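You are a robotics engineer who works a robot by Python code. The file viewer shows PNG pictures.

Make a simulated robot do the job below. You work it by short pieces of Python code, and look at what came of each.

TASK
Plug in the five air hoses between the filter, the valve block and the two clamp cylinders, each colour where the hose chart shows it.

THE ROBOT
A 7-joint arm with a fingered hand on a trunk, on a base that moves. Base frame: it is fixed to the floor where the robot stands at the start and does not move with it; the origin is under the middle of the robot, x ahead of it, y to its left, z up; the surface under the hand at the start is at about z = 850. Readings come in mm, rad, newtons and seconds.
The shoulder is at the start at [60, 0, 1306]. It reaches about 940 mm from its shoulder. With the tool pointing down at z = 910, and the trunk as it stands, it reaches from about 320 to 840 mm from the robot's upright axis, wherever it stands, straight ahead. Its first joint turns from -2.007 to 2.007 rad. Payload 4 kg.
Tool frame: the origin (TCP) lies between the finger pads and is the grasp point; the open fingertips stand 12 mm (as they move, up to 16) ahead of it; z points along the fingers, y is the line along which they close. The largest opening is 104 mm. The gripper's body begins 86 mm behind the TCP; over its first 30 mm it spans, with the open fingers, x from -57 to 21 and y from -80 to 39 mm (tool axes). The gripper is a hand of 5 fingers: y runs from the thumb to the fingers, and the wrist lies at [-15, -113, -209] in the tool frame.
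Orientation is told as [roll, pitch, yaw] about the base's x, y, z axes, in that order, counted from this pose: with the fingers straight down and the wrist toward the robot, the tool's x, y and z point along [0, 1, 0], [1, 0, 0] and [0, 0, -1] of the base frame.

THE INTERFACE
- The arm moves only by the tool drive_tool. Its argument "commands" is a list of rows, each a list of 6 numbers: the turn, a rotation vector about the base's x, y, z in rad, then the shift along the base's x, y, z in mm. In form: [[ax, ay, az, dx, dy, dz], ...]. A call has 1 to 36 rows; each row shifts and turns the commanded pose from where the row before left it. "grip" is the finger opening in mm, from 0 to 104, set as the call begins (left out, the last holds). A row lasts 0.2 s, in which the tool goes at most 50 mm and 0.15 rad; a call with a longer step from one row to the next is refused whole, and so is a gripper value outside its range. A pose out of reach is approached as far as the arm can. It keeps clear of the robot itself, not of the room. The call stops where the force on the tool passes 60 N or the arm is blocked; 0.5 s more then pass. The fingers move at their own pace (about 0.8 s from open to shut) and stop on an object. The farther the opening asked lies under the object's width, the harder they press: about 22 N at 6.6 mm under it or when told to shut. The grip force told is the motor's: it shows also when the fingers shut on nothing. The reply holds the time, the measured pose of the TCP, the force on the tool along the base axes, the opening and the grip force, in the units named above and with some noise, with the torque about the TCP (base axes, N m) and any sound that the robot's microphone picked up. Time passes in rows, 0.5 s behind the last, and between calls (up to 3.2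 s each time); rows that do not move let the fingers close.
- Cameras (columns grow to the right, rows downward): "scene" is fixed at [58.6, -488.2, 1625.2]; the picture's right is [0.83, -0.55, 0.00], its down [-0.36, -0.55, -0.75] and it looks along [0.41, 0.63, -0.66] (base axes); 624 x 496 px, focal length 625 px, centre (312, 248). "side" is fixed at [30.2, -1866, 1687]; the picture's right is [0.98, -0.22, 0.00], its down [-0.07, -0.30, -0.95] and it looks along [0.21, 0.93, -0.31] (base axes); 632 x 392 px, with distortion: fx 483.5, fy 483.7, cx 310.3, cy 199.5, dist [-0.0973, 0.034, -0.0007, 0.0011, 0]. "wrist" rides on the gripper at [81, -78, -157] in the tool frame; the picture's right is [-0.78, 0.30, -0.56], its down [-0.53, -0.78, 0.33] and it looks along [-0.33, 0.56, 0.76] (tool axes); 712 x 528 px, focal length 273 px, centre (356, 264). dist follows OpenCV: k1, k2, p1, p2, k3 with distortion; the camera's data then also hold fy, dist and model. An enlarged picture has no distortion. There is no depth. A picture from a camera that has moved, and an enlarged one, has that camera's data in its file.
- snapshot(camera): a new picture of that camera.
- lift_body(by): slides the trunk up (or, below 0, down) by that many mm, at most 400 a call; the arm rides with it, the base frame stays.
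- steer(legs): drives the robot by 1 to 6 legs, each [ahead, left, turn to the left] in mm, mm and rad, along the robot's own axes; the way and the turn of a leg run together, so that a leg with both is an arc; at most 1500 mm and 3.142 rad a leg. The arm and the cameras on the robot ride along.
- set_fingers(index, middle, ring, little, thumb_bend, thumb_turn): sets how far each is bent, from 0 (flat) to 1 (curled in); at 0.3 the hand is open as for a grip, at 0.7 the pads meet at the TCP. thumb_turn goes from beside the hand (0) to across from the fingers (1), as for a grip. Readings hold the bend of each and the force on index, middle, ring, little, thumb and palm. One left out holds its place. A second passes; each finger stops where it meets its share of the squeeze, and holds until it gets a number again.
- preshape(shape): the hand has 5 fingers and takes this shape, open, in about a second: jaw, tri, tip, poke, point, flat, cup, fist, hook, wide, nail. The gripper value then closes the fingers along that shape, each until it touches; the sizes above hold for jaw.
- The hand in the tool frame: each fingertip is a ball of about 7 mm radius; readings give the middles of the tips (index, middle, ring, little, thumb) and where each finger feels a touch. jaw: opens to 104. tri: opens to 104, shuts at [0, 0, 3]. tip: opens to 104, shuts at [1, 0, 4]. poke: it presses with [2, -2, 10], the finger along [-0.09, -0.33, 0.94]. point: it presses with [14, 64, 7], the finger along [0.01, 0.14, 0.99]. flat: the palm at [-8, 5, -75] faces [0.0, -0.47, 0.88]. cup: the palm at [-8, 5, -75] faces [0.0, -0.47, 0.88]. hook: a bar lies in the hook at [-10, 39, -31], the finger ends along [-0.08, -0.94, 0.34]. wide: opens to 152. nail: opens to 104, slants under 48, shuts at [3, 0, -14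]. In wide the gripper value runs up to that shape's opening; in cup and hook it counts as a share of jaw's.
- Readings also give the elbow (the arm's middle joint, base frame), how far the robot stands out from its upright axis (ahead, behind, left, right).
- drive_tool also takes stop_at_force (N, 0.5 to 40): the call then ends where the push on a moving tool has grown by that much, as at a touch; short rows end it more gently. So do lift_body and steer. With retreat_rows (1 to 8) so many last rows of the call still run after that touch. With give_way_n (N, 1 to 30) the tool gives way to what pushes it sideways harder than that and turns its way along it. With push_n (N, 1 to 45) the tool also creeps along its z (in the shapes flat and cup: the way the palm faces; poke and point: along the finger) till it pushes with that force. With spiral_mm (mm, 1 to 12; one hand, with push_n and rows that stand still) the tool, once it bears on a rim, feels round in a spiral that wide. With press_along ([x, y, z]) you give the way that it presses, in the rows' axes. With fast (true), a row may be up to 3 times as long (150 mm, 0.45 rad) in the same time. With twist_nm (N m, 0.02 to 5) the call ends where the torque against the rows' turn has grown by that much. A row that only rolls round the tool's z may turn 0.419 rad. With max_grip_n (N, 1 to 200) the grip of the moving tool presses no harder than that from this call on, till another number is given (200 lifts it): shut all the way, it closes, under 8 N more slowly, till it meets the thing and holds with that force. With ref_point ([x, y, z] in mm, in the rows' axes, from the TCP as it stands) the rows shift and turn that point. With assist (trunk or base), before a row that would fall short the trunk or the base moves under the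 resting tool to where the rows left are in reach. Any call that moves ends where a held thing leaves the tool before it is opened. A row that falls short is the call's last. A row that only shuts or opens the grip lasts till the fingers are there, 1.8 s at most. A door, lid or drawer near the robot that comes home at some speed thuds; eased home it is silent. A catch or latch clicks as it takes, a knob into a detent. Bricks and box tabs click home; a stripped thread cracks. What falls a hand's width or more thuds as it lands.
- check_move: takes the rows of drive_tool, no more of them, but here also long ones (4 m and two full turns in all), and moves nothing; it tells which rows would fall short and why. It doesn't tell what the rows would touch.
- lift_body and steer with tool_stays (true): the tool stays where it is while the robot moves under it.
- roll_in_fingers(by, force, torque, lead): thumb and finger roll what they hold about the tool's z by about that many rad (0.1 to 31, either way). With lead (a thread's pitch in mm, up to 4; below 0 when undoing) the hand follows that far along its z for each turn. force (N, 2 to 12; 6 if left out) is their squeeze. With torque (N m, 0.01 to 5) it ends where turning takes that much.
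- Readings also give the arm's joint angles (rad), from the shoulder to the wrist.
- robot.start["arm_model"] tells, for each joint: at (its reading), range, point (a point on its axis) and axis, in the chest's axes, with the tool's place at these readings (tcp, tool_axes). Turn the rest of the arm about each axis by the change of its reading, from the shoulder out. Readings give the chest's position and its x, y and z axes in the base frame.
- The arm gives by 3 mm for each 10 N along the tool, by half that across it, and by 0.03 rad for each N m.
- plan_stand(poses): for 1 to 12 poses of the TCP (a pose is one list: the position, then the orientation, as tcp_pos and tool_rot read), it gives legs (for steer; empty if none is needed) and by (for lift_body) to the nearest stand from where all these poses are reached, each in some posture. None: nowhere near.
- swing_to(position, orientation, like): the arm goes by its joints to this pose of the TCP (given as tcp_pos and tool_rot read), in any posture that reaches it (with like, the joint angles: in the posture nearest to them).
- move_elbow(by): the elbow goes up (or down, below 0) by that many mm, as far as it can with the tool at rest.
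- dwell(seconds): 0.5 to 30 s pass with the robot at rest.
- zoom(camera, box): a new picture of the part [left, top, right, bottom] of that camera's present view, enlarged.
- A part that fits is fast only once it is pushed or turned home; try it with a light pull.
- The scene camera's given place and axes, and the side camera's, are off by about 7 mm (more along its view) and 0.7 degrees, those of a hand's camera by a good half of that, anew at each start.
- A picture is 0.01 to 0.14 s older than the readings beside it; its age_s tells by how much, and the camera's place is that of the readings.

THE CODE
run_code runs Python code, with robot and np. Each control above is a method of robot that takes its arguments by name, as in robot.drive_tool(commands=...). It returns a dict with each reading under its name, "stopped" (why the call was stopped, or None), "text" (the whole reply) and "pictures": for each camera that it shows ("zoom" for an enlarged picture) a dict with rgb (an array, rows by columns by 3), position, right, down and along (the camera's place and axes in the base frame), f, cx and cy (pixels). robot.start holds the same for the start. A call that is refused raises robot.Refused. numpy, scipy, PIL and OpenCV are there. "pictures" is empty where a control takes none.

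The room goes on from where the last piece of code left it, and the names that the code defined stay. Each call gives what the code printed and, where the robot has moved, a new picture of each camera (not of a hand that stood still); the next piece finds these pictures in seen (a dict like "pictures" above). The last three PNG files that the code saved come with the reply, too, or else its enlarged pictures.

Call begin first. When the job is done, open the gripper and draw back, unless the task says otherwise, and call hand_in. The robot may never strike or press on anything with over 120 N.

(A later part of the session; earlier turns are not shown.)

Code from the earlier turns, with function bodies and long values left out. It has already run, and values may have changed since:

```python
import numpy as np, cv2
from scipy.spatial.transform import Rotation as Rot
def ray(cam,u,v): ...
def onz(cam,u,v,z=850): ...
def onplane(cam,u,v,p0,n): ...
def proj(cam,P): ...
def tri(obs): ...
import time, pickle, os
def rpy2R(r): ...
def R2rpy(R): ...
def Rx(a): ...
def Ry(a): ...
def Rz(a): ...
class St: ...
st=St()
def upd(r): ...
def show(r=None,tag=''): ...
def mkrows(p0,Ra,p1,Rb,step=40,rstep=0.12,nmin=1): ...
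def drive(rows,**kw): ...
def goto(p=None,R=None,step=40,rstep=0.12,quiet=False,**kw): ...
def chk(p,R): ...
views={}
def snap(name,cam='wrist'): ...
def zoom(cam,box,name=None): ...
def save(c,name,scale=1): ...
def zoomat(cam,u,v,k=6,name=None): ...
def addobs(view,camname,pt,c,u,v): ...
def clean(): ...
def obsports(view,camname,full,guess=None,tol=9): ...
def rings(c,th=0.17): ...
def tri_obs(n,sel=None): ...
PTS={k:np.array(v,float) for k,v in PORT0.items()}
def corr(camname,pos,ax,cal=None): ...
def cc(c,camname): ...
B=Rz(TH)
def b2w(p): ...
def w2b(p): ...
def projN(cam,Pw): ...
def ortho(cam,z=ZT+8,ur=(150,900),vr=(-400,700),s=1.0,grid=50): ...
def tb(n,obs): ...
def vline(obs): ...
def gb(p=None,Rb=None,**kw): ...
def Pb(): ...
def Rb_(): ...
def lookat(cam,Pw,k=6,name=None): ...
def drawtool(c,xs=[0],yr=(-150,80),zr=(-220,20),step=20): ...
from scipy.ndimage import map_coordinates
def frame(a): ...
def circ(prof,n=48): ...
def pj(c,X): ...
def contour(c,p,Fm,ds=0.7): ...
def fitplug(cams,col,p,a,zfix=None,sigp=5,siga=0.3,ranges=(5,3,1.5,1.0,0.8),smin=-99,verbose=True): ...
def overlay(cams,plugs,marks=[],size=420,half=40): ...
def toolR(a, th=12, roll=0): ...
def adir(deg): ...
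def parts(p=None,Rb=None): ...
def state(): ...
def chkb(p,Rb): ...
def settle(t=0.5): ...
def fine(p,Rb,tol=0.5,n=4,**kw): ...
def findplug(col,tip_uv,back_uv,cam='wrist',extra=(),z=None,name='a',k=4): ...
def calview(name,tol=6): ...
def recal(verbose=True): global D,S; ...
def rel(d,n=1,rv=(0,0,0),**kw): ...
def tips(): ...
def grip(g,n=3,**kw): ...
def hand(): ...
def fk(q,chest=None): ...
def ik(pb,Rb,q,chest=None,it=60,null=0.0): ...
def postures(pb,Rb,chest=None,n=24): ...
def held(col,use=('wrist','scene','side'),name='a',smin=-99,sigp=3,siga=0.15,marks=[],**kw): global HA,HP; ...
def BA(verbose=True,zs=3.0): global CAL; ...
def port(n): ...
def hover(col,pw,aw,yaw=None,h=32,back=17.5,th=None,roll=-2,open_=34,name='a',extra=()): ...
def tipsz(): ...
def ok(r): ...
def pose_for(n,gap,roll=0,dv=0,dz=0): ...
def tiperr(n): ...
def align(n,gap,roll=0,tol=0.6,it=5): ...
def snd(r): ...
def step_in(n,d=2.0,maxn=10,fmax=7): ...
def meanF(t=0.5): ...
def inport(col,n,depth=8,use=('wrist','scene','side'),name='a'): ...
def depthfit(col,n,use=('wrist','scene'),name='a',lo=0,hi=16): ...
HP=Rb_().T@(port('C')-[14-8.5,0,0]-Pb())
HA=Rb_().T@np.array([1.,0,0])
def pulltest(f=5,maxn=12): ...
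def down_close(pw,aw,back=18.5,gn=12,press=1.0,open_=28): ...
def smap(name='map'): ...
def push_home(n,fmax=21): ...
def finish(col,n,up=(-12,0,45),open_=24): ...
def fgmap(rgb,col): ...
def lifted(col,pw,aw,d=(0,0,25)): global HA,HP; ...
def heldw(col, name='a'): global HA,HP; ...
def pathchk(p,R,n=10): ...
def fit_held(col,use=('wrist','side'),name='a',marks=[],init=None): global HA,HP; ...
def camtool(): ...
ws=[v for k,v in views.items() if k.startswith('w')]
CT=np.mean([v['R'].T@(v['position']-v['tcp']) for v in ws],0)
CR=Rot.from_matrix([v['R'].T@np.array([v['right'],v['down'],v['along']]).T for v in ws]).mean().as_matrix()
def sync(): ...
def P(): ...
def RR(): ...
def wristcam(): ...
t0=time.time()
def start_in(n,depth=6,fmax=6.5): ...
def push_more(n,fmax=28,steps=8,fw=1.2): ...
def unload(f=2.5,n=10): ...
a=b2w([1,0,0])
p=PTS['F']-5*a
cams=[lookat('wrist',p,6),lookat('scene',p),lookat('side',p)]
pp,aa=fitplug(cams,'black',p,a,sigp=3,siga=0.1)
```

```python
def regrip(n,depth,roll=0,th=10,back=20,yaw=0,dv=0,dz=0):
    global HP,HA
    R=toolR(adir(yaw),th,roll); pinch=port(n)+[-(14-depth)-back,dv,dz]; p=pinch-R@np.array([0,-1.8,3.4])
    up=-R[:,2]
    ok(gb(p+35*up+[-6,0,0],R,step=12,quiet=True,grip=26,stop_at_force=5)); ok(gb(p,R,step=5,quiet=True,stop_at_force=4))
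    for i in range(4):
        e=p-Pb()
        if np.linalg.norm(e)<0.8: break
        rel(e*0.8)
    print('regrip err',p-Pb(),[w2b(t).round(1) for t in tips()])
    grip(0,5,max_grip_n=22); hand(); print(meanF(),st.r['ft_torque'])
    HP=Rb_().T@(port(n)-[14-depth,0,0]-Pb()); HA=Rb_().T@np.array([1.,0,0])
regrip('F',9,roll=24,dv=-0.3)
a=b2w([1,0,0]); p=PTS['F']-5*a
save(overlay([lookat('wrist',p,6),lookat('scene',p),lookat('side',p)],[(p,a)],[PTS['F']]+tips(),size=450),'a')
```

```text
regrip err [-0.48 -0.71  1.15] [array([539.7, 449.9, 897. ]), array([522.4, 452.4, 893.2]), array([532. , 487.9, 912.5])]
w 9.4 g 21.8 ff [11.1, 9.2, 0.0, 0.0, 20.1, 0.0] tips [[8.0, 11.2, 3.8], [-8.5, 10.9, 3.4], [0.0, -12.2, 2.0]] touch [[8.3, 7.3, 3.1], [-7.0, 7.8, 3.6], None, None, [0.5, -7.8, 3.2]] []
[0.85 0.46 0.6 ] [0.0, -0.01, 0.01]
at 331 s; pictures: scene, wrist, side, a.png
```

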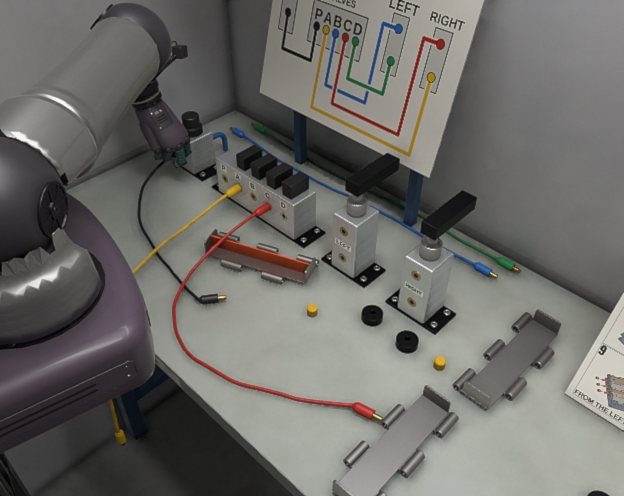

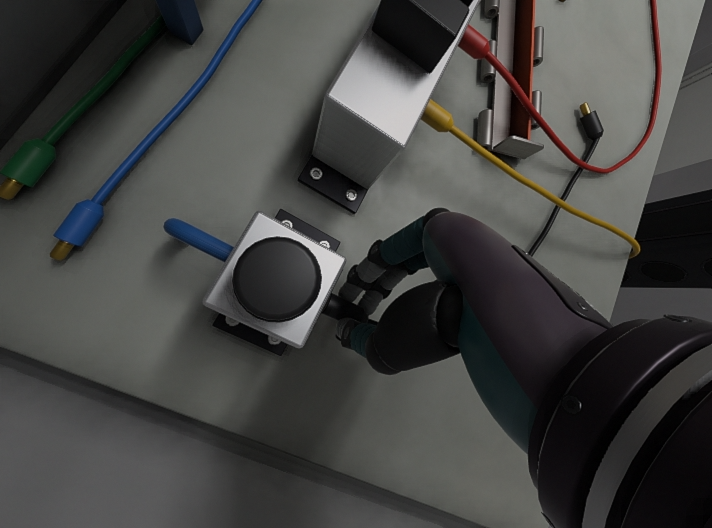

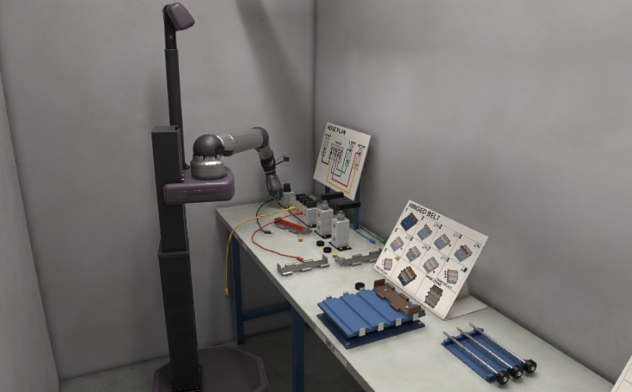

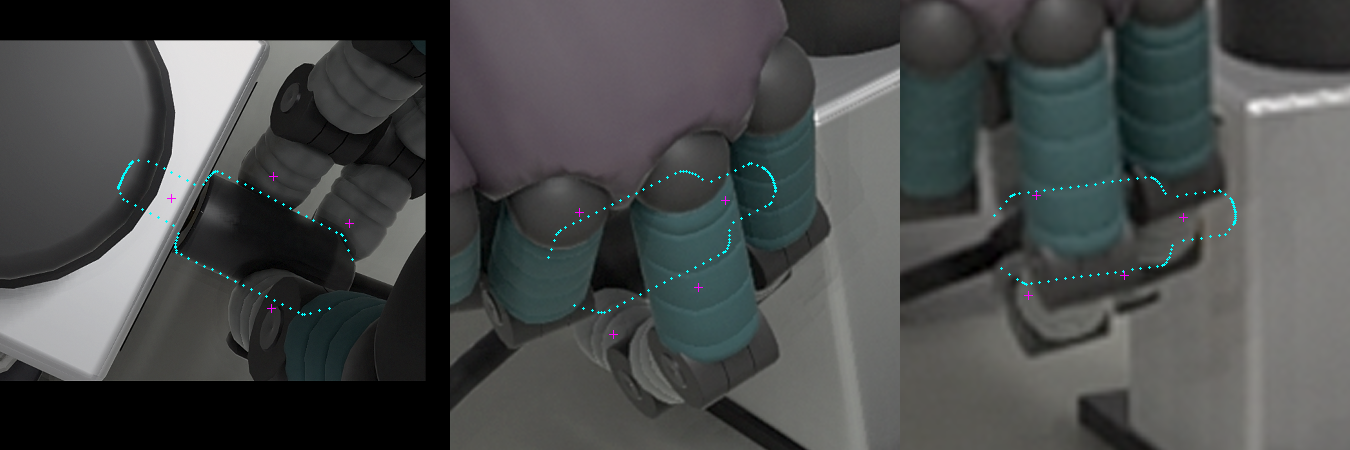

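```python
def push_line(n,fmax=22,steps=12,fw=2.0,off=(0,0)):
    for i in range(steps):
        pin=Pb()+Rb_()@(HP-19*HA); e=pin-port(n)-[0,off[0],off[1]]
        d=[fw,np.clip(-0.6*e[1],-1,1),np.clip(-0.6*e[2],-1,1)]
        r=drive([list(map(float,np.r_[0,0,0,b2w(d)/2]))]*2+[[0.]*6]*2); F=w2b(r.get('mean force',r['force']))
        ft=r['fingertips']
        print(' push',tiperr(n)[0],'F',F.round(1),'w',r['width'],[r['finger forces'][k] for k in (0,1,4)],'tipx',[ft[k][0] for k in (0,1,4)],snd(r) or '',r['stopped'] or '')
        if snd(r): return True
        if r['stopped'] or -F[0]>fmax or ft[4][0]<-4.5: return False
    return False
print(push_line('F',24)); hand(); depthfit('black','F',use=('wrist',))
```

```text
push [ 9.72 -1.97  0.42] F [-1.1 -0.3  0.6] w 9.0 [11.6, 8.8, 19.9] tipx [8.0, -9.9, -1.1]  
 push [10.59  0.15  0.52] F [-5.6 -1.1  1. ] w 9.0 [11.5, 10.3, 20.6] tipx [8.0, -9.9, -1.1]  
 push [10.74  0.15  0.34] F [-7.6 -2.   1.4] w 9.0 [11.9, 11.3, 20.6] tipx [8.0, -9.9, -1.1]  
 push [10.67 -1.53  0.22] F [-10.4  -2.9   1.3] w 9.1 [12.2, 12.1, 20.9] tipx [6.5, -9.9, -1.1]  
 push [11.48  0.    0.52] F [-14.   -5.3   3.3] w 9.2 [13.0, 13.3, 21.0] tipx [6.5, -9.9, -1.7]  
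 push [11.72 -0.07  0.23] F [-15.7  -4.7   4.9] w 9.2 [12.9, 13.6, 22.7] tipx [6.5, -10.9, -1.7]  
 push [12.17 -0.35 -0.73] F [-19.6  -5.3   3.3] w 9.2 [12.9, 14.5, 21.8] tipx [6.5, -11.2, -1.7]  
 push [12.4  -2.09 -1.37] F [-23.3  -5.8   5.7] w 9.3 [13.4, 15.8, 22.6] tipx [6.5, -11.2, -2.8]  
 push [14.4  -0.77 -0.82] F [-26.3  -6.7   4.4] w 9.9 [13.3, 15.3, 21.9] tipx [6.5, -11.2, -4.1]  
False
w 9.9 g 21.7 ff [13.3, 15.3, 0.0, 0.0, 21.9, 0.0] tips [[6.5, 11.4, 4.0], [-11.2, 11.6, 3.4], [-4.1, -13.3, 2.0]] touch [[7.2, 7.5, 3.5], [-10.3, 8.1, 4.4], None, None, [-4.4, -8.1, 3.4]] []
depth {'wrist': (10.0, 12.3)}
at 339 s; pictures: scene, wrist, side, a.png
```

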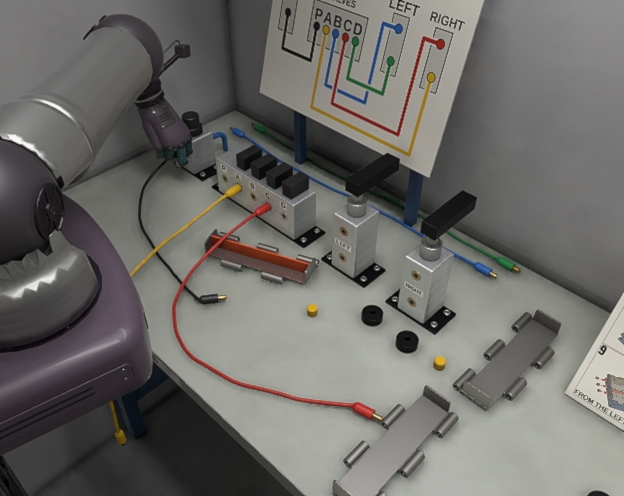

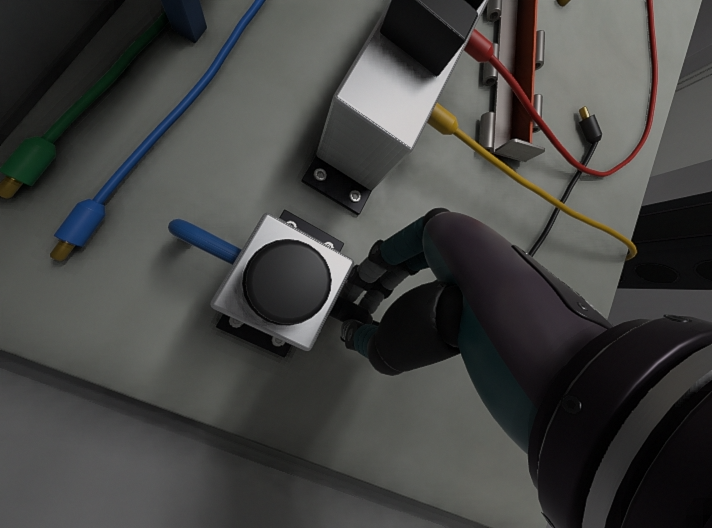

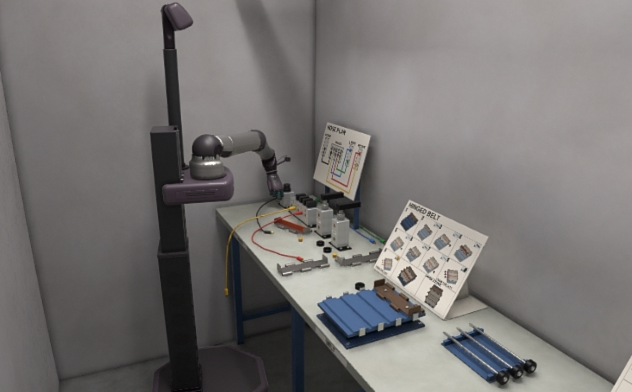

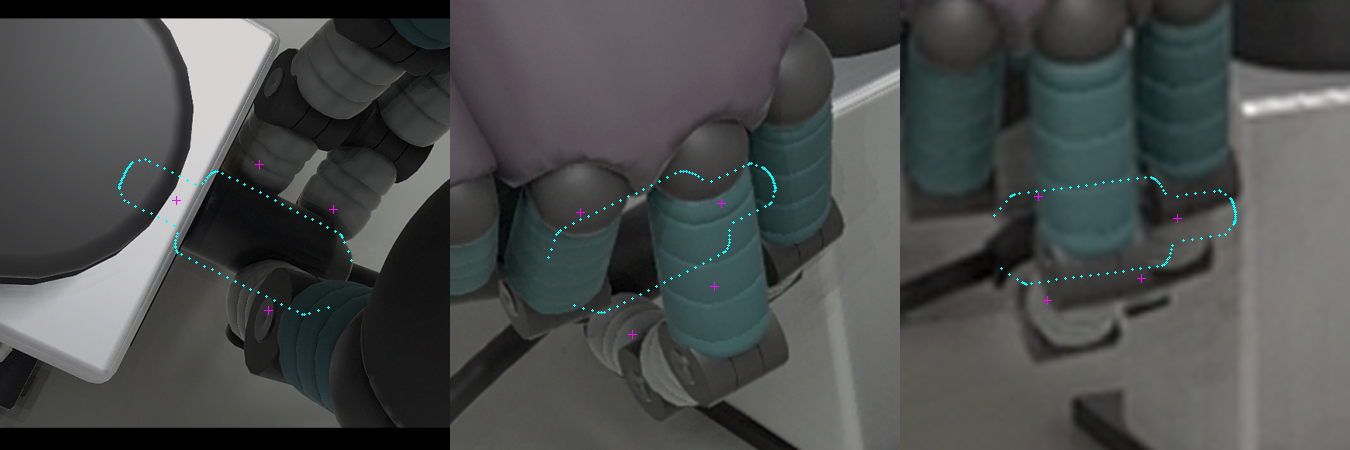

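```python
def stepF(d,n='F',rv=(0,0,0)):
    r=drive([list(map(float,np.r_[b2w(rv)/2,b2w(d)/2]))]*2+[[0.]*6]*2); F=w2b(r.get('mean force',r['force'])); ft=r['fingertips']
    print(' d',np.round(d,1),tiperr(n)[0],'F',F.round(1),'T',w2b(r['ft_torque']).round(2),'w',r['width'],[r['finger forces'][k] for k in (0,1,4)],'tipx',[ft[k][0] for k in (0,1,4)],snd(r) or '',r['stopped'] or '')
    return F,bool(snd(r))
for i in range(6):
    F=w2b(st.r.get('mean force',st.r['force']))
    F,s=stepF([0.5 if -F[0]<25 else 0,np.clip(F[1]*0.2,-1,1),np.clip(F[2]*0.2,-1,1)])
    if s or st.r['fingertips'][4][0]<-7: break
depthfit('black','F',use=('wrist',))
```

```text
d [ 0.  -1.   0.9] [16.01 -0.09 -0.59] F [-21.2  -5.6   3.6] T [-0.    0.09 -0.06] w 9.9 [12.2, 11.5, 22.5] tipx [6.5, -11.2, -6.1]  
 d [ 0.5 -1.   0.7] [16.12 -0.23 -0.38] F [-19.7  -4.3   2.2] T [ 0.01  0.14 -0.09] w 9.9 [11.9, 11.3, 21.8] tipx [6.5, -11.2, -6.1]  
 d [ 0.5 -0.9  0.4] [16.05 -0.45 -0.68] F [-18.6  -0.8   1.7] T [ 0.05  0.15 -0.04] w 9.8 [10.2, 9.8, 22.1] tipx [6.5, -10.0, -6.1]  
 d [ 0.5 -0.2  0.3] [16.54 -0.42 -0.67] F [-19.7  -1.7   1.6] T [ 0.    0.11 -0.08] w 9.8 [10.7, 10.4, 21.4] tipx [6.5, -10.0, -7.4]  
depth {'wrist': (9.25, 13.1)}
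at 343 s; pictures: scene, wrist, side, a.png
```

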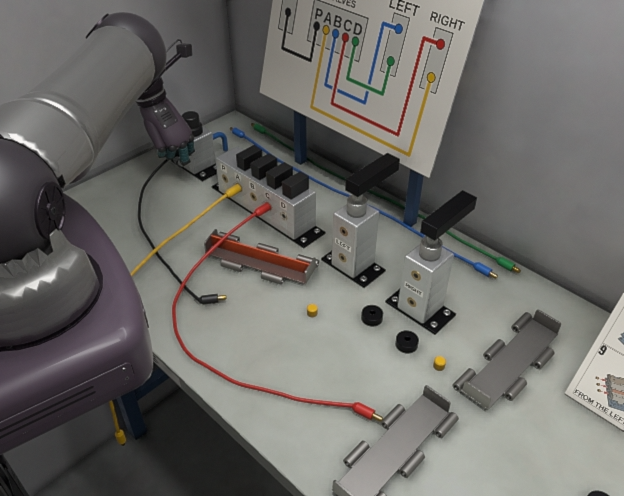

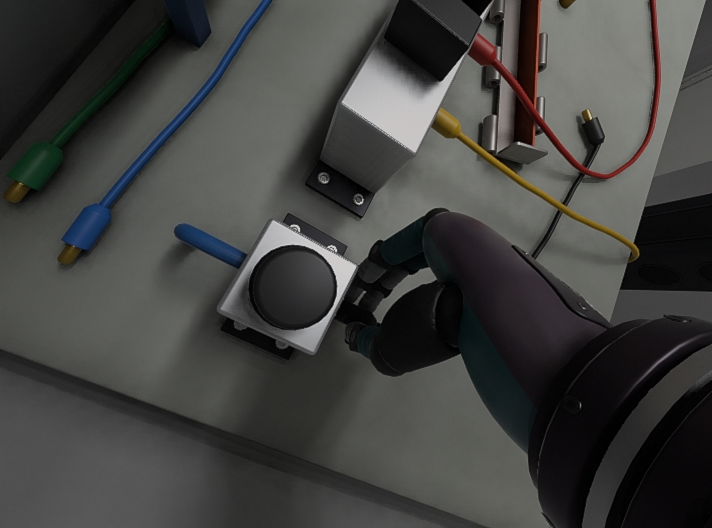

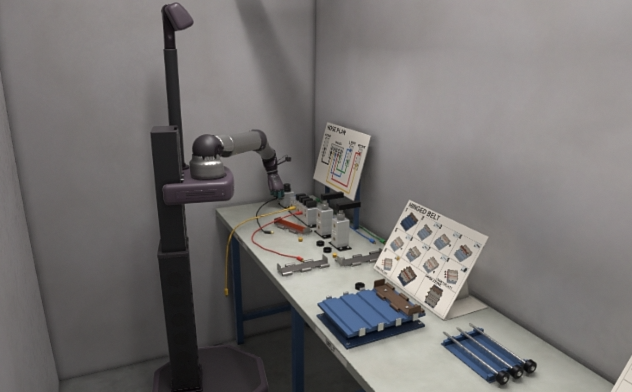

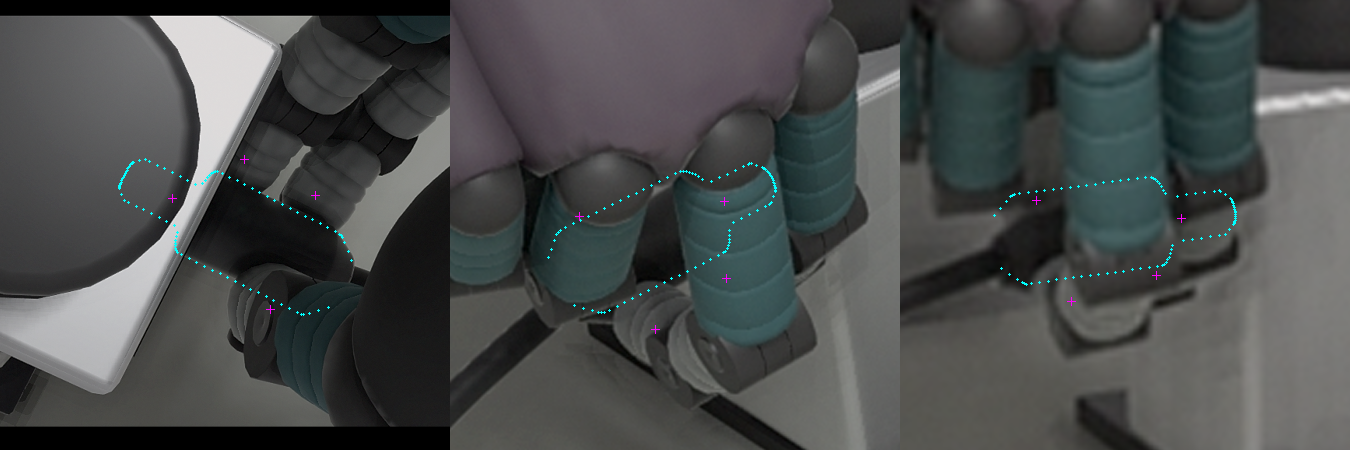

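```python
unload(); grip(26,3); rel([-8,0,0],3); ok(rel([-12,-10,50],6,stop_at_force=5))
R=toolR([1,0,0],45,25); p=[470,450,1010]; pathchk(p,R)
ok(gb(p,R,step=20,quiet=True))
r=upd(robot.preshape(shape='tip')); print(r['fingertips'])
for g in [26,16,8,26]:
    r=grip(g,3); print(g,r['width'],r['fingertips'])
settle(); state()
a=b2w([1,0,0]); p=PTS['F']-5*a
cams=[lookat('wrist',p,6),lookat('scene',p),lookat('side',p)]
pp,aa=fitplug(cams,'black',p,a,sigp=3,siga=0.1); print(w2b(pp)+14*w2b(aa)-port('F'))
save(overlay(cams,[(pp,aa)],[PTS['F']],size=450),'a')
c=lookat('side',P()+RR()@[0,-30,-60],6); save(c,'b',1.5)
```

```text
unloaded [-0.96  1.37 -1.08] [537.15 465.58 909.36]
max wrist [ 465.  494. 1194.] max cam [ 568.  457. 1195.] min z 1182.0 1145.0 every row is in reach
[[1.3, 58.3, 1.4], [-8.5, -4.3, -44.2], [-24.7, -6.8, -54.5], [-35.9, -7.5, -61.5], [0.7, -58.6, 2.2]]
26 25.5 [[0.3, 19.1, 3.2], [-8.8, -4.3, -47.1], [-24.7, -6.8, -54.5], [-35.9, -7.5, -61.5], [0.1, -20.8, 2.3]]
16 15.4 [[-0.6, 13.9, 4.3], [-8.8, -4.3, -47.1], [-24.7, -6.8, -54.5], [-35.9, -7.5, -61.5], [-0.2, -16.7, 2.8]]
8 4.8 [[0.4, 11.6, 5.1], [-8.8, -4.3, -47.1], [-24.7, -6.8, -54.5], [-36.7, -8.0, -61.8], [0.1, -12.3, 2.6]]
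26 25.3 [[-0.1, 20.1, 4.9], [-8.8, -4.3, -47.1], [-24.7, -6.8, -54.5], [-36.7, -8.0, -61.8], [-0.3, -21.6, 3.0]]
tcp b [ 469.8  451.1 1010.8] q [-0.993, 1.269, 0.585, 1.213, 1.731, -1.286, 0.693] elbow [ 293.  222. 1410.] {'wrist': array([ 310.,  495., 1182.]), 'cam': array([ 415.,  450., 1196.])} F [-0.7 -0.6  0.1] w 25.3 0.1
black bench p [552.13 469.75 905.16] axis [1.   0.03 0.05] n [110, 102, 108] med 0.08
[10.05  0.06  0.23]
at 362 s; pictures: scene, wrist, side, a.png, b.png
```

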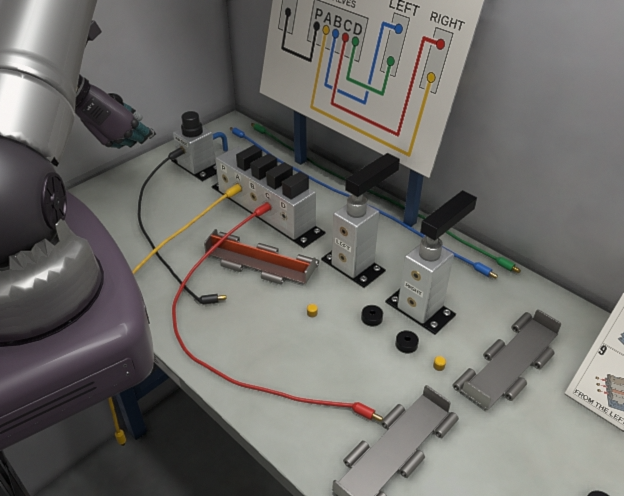

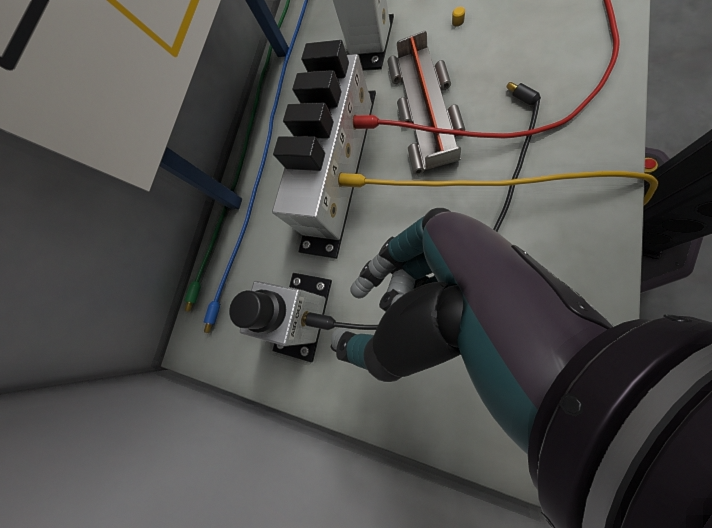

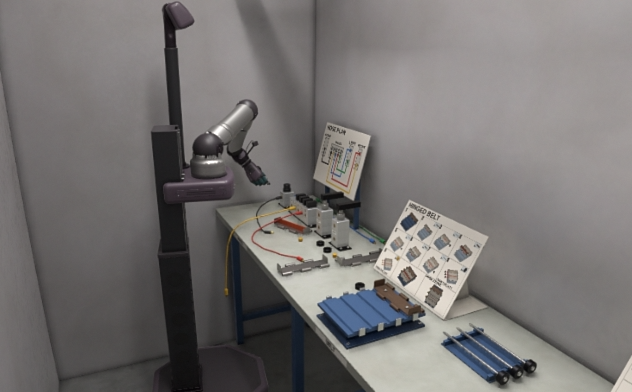

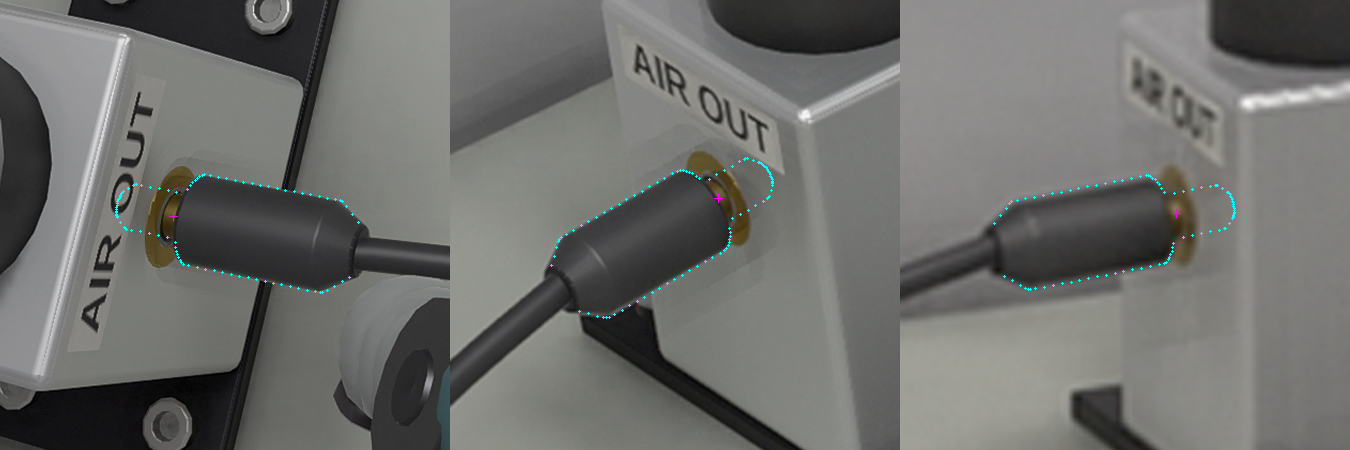

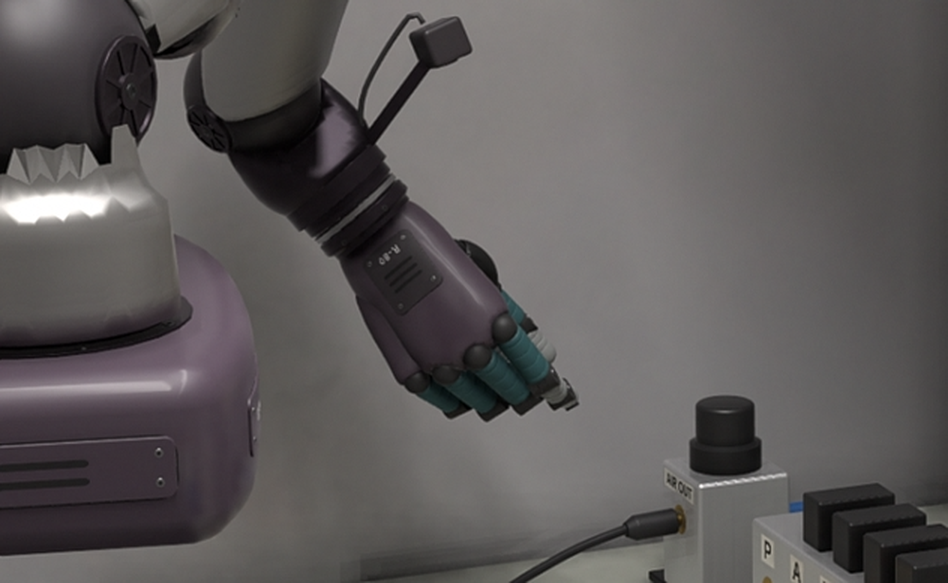

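```python
PIN=np.array([0,-0.7,3.6])
def pinch_cone(n,depth,th=45,roll=0,back=30,gn=22,dv=0,dz=0):
    global HP,HA
    R=toolR([1,0,0],th,roll); pinch=port(n)+[-(14-depth)-back,dv,dz]; p=pinch-R@PIN
    up=Rot.from_rotvec([np.radians(roll),0,0]).apply([0,0,1.])
    ok(gb(p+35*up+[-6,0,0],R,step=12,quiet=True,grip=26,stop_at_force=5)); ok(gb(p,R,step=5,quiet=True,stop_at_force=4))
    for i in range(5):
        e=p-Pb()
        if np.linalg.norm(e)<0.8: break
        rel(e*0.7)
    print('pinch err',p-Pb(),[w2b(t).round(1) for t in tips()],meanF())
    grip(0,5,max_grip_n=gn); hand(); print(meanF(),w2b(st.r['ft_torque']))
    HP=Rb_().T@(port(n)-[14-depth,0,0]-Pb()); HA=Rb_().T@np.array([1.,0,0])
def viewport(n,depth,name='a'):
    a=b2w([1,0,0]); p=PTS[n]-(14-depth)*a
    save(overlay([lookat('wrist',p,5),lookat('scene',p),lookat('side',p)],[(p,a)],[PTS[n]]+tips(),size=450,half=45),name)
pinch_cone('F',9.7,45,25,back=29.5,dv=-0.3,dz=-0.5); state(); viewport('F',9.7)
```

```text
pinch err [-0.18 -0.2  -0.06] [array([523.2, 451.6, 895.5]), array([480.3, 461.1, 933.6]), array([522. , 488.9, 914.2])] [ 0.01 -0.24  0.2 ]
w 10.8 g 4.8 ff [3.8, 0.0, 0.1, 0.0, 4.8, 0.0] tips [[1.1, 11.3, 2.4], [-9.0, -3.7, -53.6], [-0.7, -10.2, 3.3]] touch [[1.8, 8.1, 5.2], None, None, None, [2.2, -5.5, 4.8]] []
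[-1.56  0.76  0.33] [0.   0.   0.01]
tcp b [519.6 469.1 907.3] q [-1.042, 1.585, 0.548, 0.805, 1.686, -1.213, 0.564] elbow [ 292.  246. 1300.] {'wrist': array([ 362.,  515., 1079.]), 'cam': array([ 466.,  469., 1093.])} F [-2.1  1.1  0.1] w 10.8 5.1
at 372 s; pictures: scene, wrist, side, a.png
```

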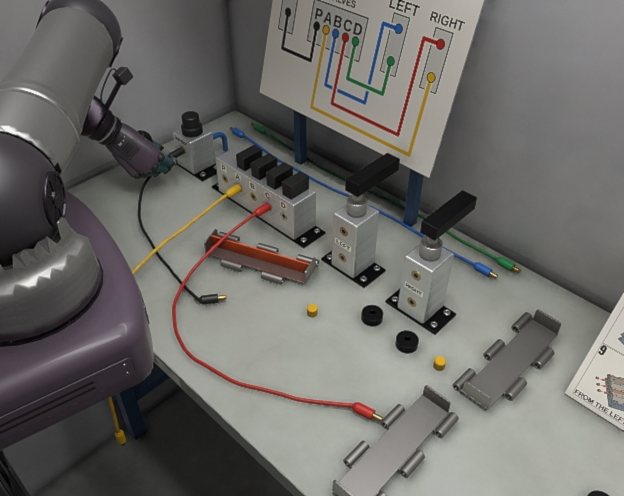

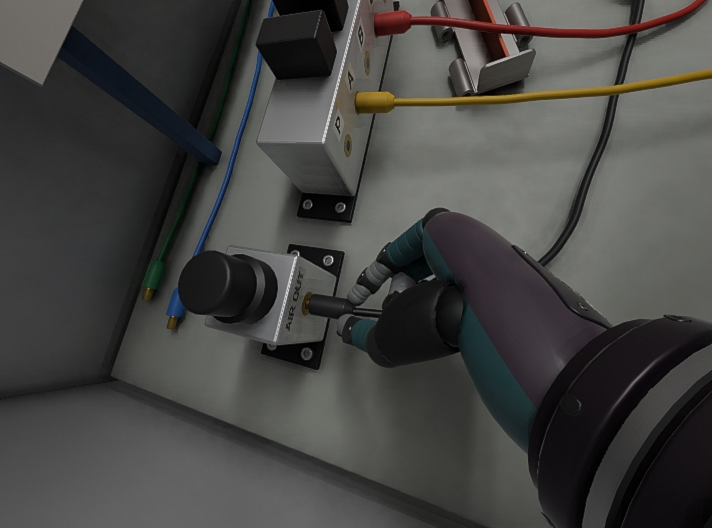

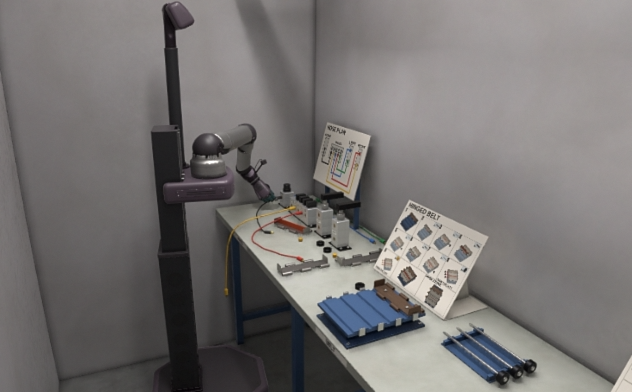

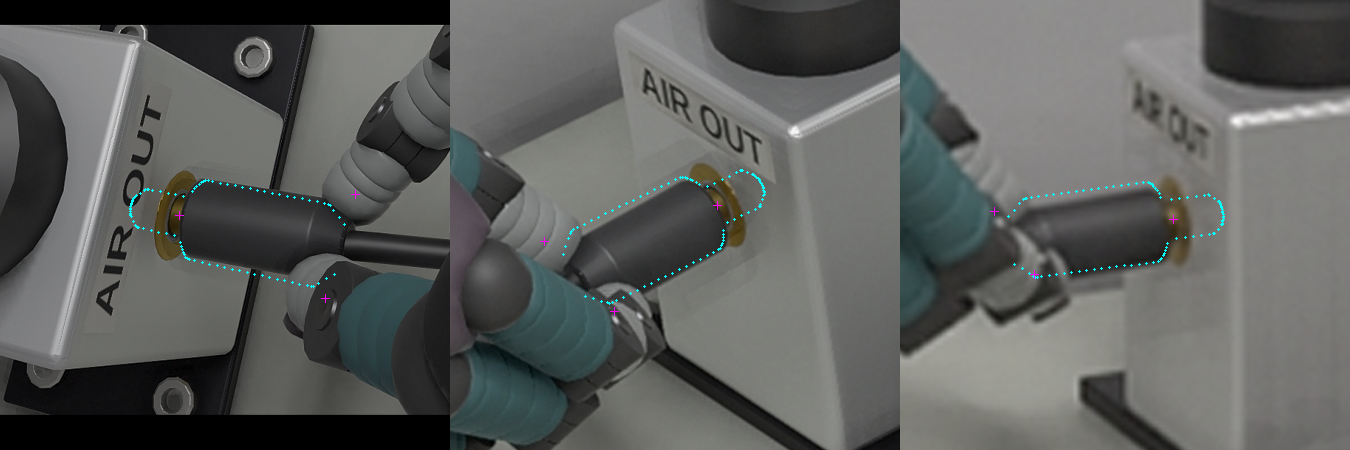

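```python
F,s=stepF([1,0.8,0.8])
for i in range(14):
    lat=np.array([F[1],F[2]]); c=np.where(abs(lat)>1.5,np.clip(lat*0.15,-0.7,0.7),0)
    F,s=stepF([1.8,c[0],c[1]])
    if s or st.r['fingertips'][4][0]<-6 or -F[0]>32 or st.r['width']>15 or st.r['stopped']: break
hand(); viewport('F',9.7)
```

```text
d [1.  0.8 0.8] [9.52 0.25 0.33] F [-2.8 -0.4 -0.1] T [ 0.01  0.05 -0.02] w 10.9 [4.9, 0.0, 4.1] tipx [0.9, -9.2, 0.1]  
 d [1.8 0.  0. ] [10.08  0.82  0.03] F [-5.5 -0.7  0.4] T [ 0.02  0.03 -0.03] w 11.0 [6.0, 0.0, 5.1] tipx [0.9, -9.2, -1.2]  
 d [1.8 0.  0. ] [11.51  0.91 -0.47] F [-8.  -1.   0.6] T [ 0.01  0.04 -0.06] w 11.1 [7.2, 0.0, 5.8] tipx [0.9, -9.2, -1.2]  
 d [1.8 0.  0. ] [11.49  0.71 -0.1 ] F [-12.3  -2.    0.9] T [ 0.02  0.06 -0.04] w 9.0 [12.0, 0.0, 7.8] tipx [0.8, -9.2, -0.8]  
 d [ 1.8 -0.3  0. ] [11.8   0.81 -0.6 ] F [-14.2  -2.2   0.5] T [-0.    0.04 -0.06] w 9.1 [12.1, 0.0, 9.7] tipx [0.9, -8.2, -0.6]  
 d [ 1.8 -0.3  0. ] [11.68  0.8   0.75] F [-16.6  -0.8   1.1] T [-0.01  0.05 -0.07] w 9.1 [13.0, 0.0, 10.1] tipx [0.9, -8.2, -0.6]  
 d [1.8 0.  0. ] [12.36  1.22 -0.5 ] F [-18.   -1.8   2. ] T [-0.01  0.08 -0.12] w 10.0 [17.5, 0.0, 12.6] tipx [0.9, -8.2, -1.9]  
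 d [ 1.8 -0.3  0.3] [15.95 -0.39 -0.82] F [-15.3  -2.6   1. ] T [-0.02  0.08 -0.09] w 7.3 [10.9, 0.0, 6.2] tipx [0.2, -7.3, -4.1] {'heard': 'snap'} 
w 7.3 g 4.5 ff [10.9, 0.0, 0.0, 0.1, 6.2, 0.0] tips [[0.2, 12.9, 4.4], [-7.3, -2.4, -55.0], [-4.1, -10.1, 4.0]] touch [[0.5, 9.0, 5.9], None, None, None, [-2.3, -5.6, 5.8]] ['heard: snap']
at 381 s; pictures: scene, wrist, side, a.png
```

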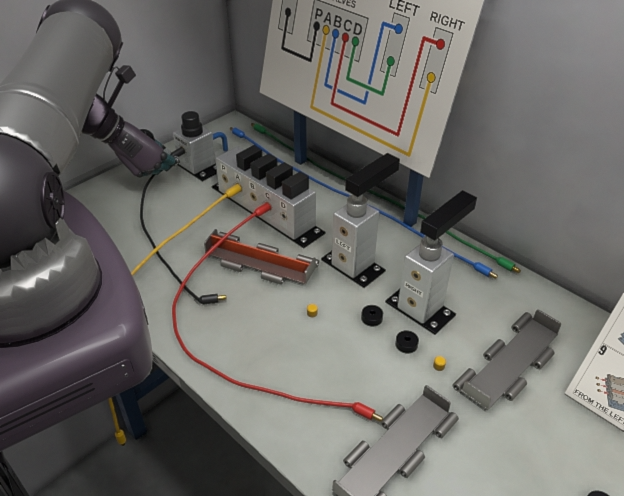

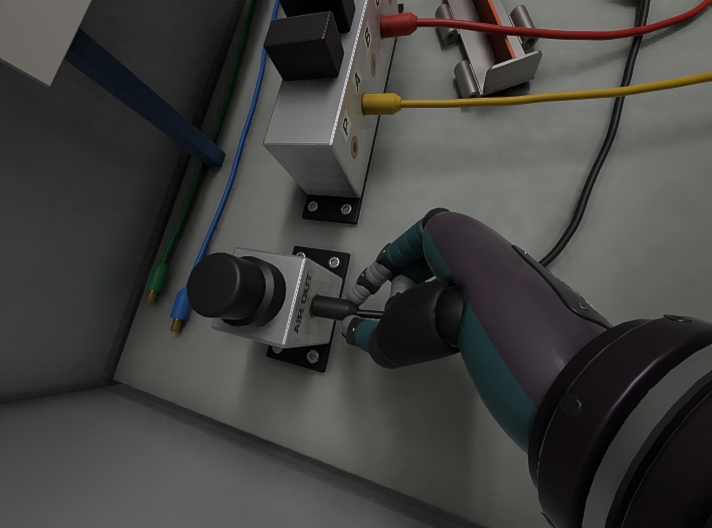

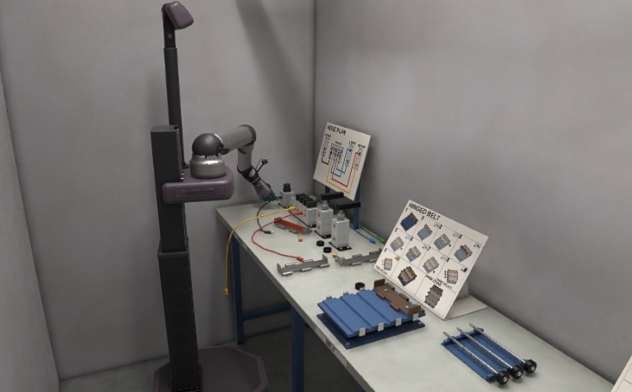

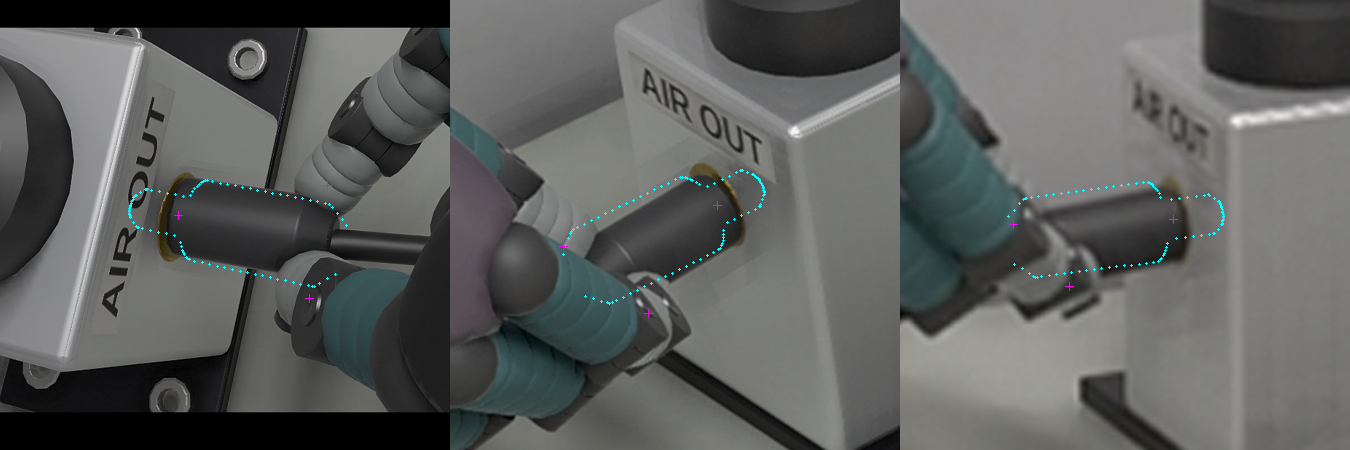

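```python
unload(); grip(26,3)
R=Rb_(); pinch=port('F')+[-16,0,0]; p=pinch-R@PIN
ok(gb(p,R,step=4,quiet=True,stop_at_force=4)); fine(p,R,tol=0.9,n=2); grip(0,4,max_grip_n=15); hand()
pulltest(4.5); rel([2.5,0,0]); grip(26,3); ok(rel([-20,-18,45],6,stop_at_force=5))
ok(gb([460,440,1020],toolR([1,0,0],35,20),step=20,quiet=True)); settle()
def checkport(col,n,name='a'):
    a=b2w([1,0,0]); p=PTS[n]-0.5*a
    cams=[lookat('wrist',p,6),lookat('scene',p),lookat('side',p)]
    save(overlay(cams,[(p,a)],[PTS[n]],size=450),name)
checkport('black','F'); smap()
```

```text
unloaded [-2.4  -0.61  0.14] [524.01 469.45 908.48]
w 13.1 g 14.9 ff [12.9, 0.0, 0.0, 0.0, 13.4, 0.0] tips [[0.9, 11.7, 3.2], [-7.4, -3.9, -56.8], [0.0, -12.4, 2.3]] touch [[0.4, 8.0, 4.0], None, None, None, [1.0, -8.2, 4.0]] []
 pull [540.33 468.38 906.41] [2.3 0.1 1. ] [] 
 pull [539.98 466.39 907.38] [ 4.4  0.5 -0.4] [] 
 pull [539.86 466.39 907.24] [ 5.4 -0.2  0.3] []
at 402 s; pictures: scene, wrist, side, a.png, map.png
```

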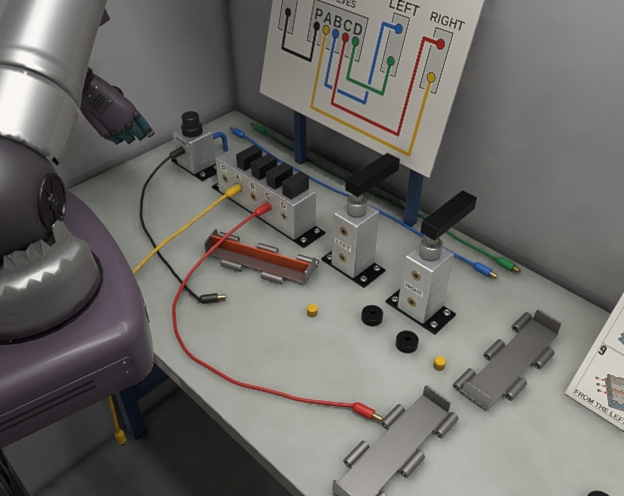

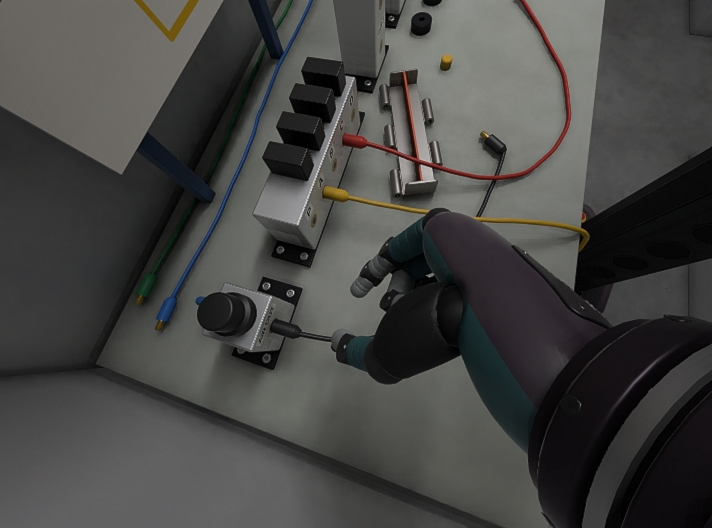

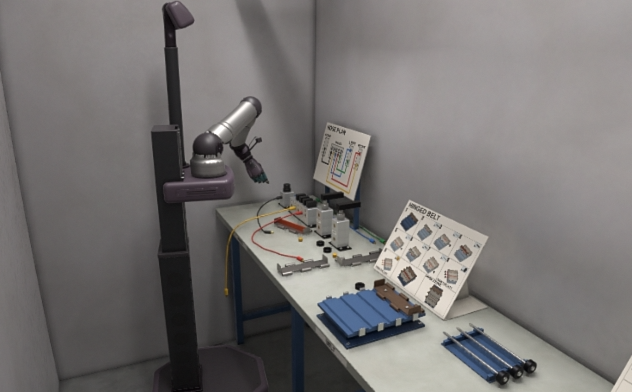

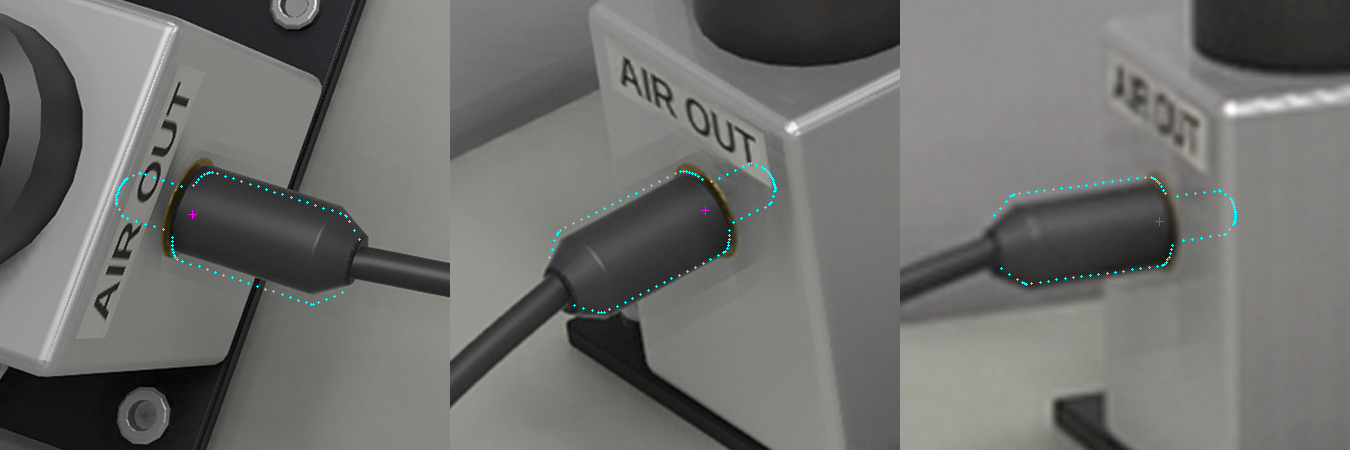

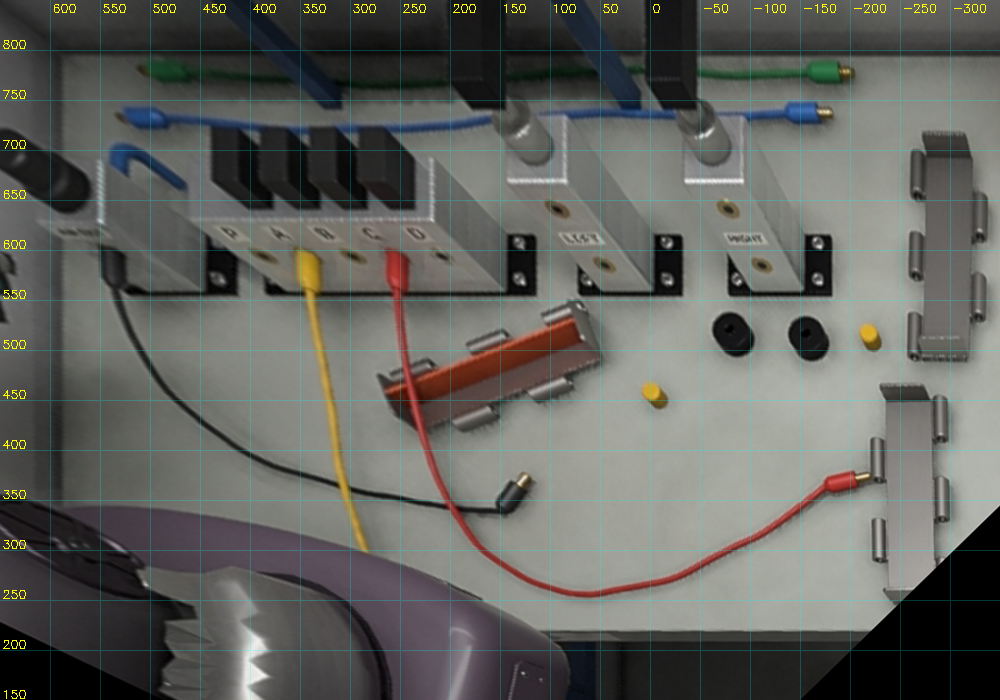

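```python
from scipy.ndimage import distance_transform_edt, gaussian_filter
def hosemap(c,col):
    if col=='black': m=c['rgb'].mean(2)<62
    else: m=fgmap(c['rgb'],col)[1]>0.6
    return gaussian_filter(distance_transform_edt(m)-distance_transform_edt(~m),1.0)
def trace(col,cams,axis,vals,r1,r2=(852,930)):
    maps=[hosemap(c,col) for c in cams]; out=[]
    for x in vals:
        A,Z=np.meshgrid(np.arange(*r1,0.5),np.arange(*r2,0.5)); X=np.full_like(A,x)
        Q=np.stack([X,A,Z] if axis==0 else [A,X,Z],-1).reshape(-1,3); sc=np.zeros(len(Q))
        for c,m in zip(cams,maps):
            uv=pj(c,Q@B.T); mm=((Q@B.T-c['position'])@c['along'])/c['f']; sc+=map_coordinates(m,[uv[:,1],uv[:,0]],order=1,cval=-50)*mm
        i=np.argmax(sc); out.append(Q[i]); print(Q[i],round(sc[i],1))
    return np.array(out)
cams=[cc(zoom('wrist',[420,130,620,280]),'wrist'),lookat('side',b2w([300,270,860]),5)]
cur=trace('yellow',cams,0,[200,220,240,260,280,320,400],(230,330),(800,930))
save(cams[0],'a');save(cams[1],'b')
```

```text
[200.  234.5 823.5] 5.6
[220.  240.5 853.5] 6.0
[240.  246.  867.5] 4.8
[260.  250.5 875.5] 4.8
[280.  255.  880.5] 5.0
[320.  264.5 886. ] 4.9
[400.  232.5 813. ] -18.6
at 402 s; pictures: a.png, b.png
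```

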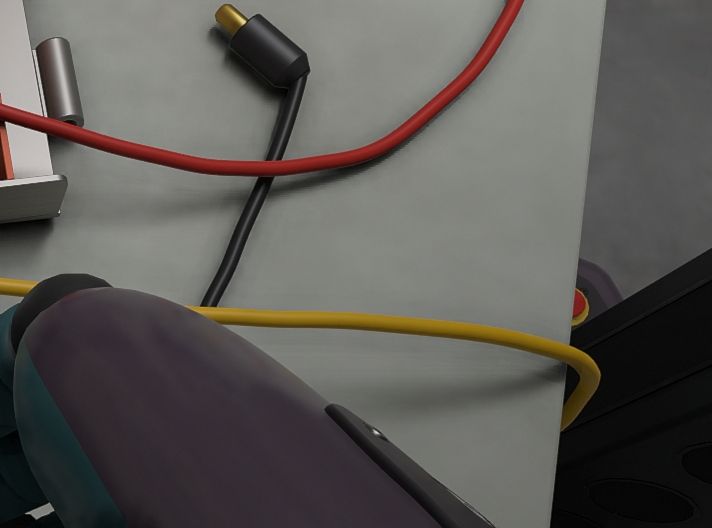

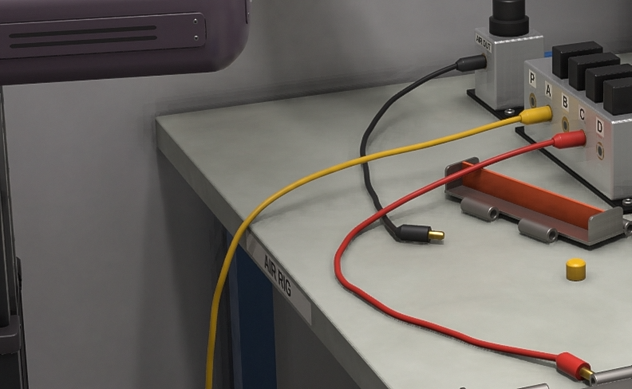

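```python
R=toolR(adir(13),0,10)
ok(gb([330,290,1000],R,step=25,quiet=True))
r=upd(robot.preshape(shape='tri')); grip(36,4)
p=np.array([262,251,876])-R@np.array([0,0,2.0])
pathchk(p+[0,0,40],R); pathchk(p,R)
for pp,Rr in [([350,200,1080],toolR(adir(45),0,15)),([370,130,1080],toolR(adir(80),0,25)),([300,140,900],toolR(adir(90),0,28))]: print(chkb(pp,Rr))
ok(gb(p+[0,0,40],R,step=15,quiet=True,stop_at_force=5)); ok(gb(p,R,step=6,quiet=True,stop_at_force=4)); fine(p,R,tol=1,n=2); settle(); state()
c=lookat('wrist',P(),4); im=c['rgb'].copy()
for t in tips()+[b2w(q) for q in cur[1:5]]: cv2.drawMarker(im,tuple(np.int32(pj(c,t[None])[0])),(255,0,255),cv2.MARKER_CROSS,9,1)
save(im,'a'); save(lookat('side',P(),6),'b')
```

```text
max wrist [ 298.  364. 1225.] max cam [ 397.  360. 1168.] min z 1143.0 1086.0 every row is in reach
max wrist [ 298.  364. 1225.] max cam [ 397.  360. 1168.] min z 1103.0 1046.0 every row is in reach
every row is in reach
every row is in reach
every row is in reach
tcp b [261.2 249.3 878.5] q [-0.724, 1.33, 0.656, 1.845, 1.824, -1.08, 0.276] elbow [ 354.  155. 1386.] {'wrist': array([ 231.,  320., 1104.]), 'cam': array([ 330.,  317., 1046.])} F [-0.1 -0.1  1.1] w 35.9 0.0
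at 416 s; pictures: scene, wrist, side, a.png, b.png
```

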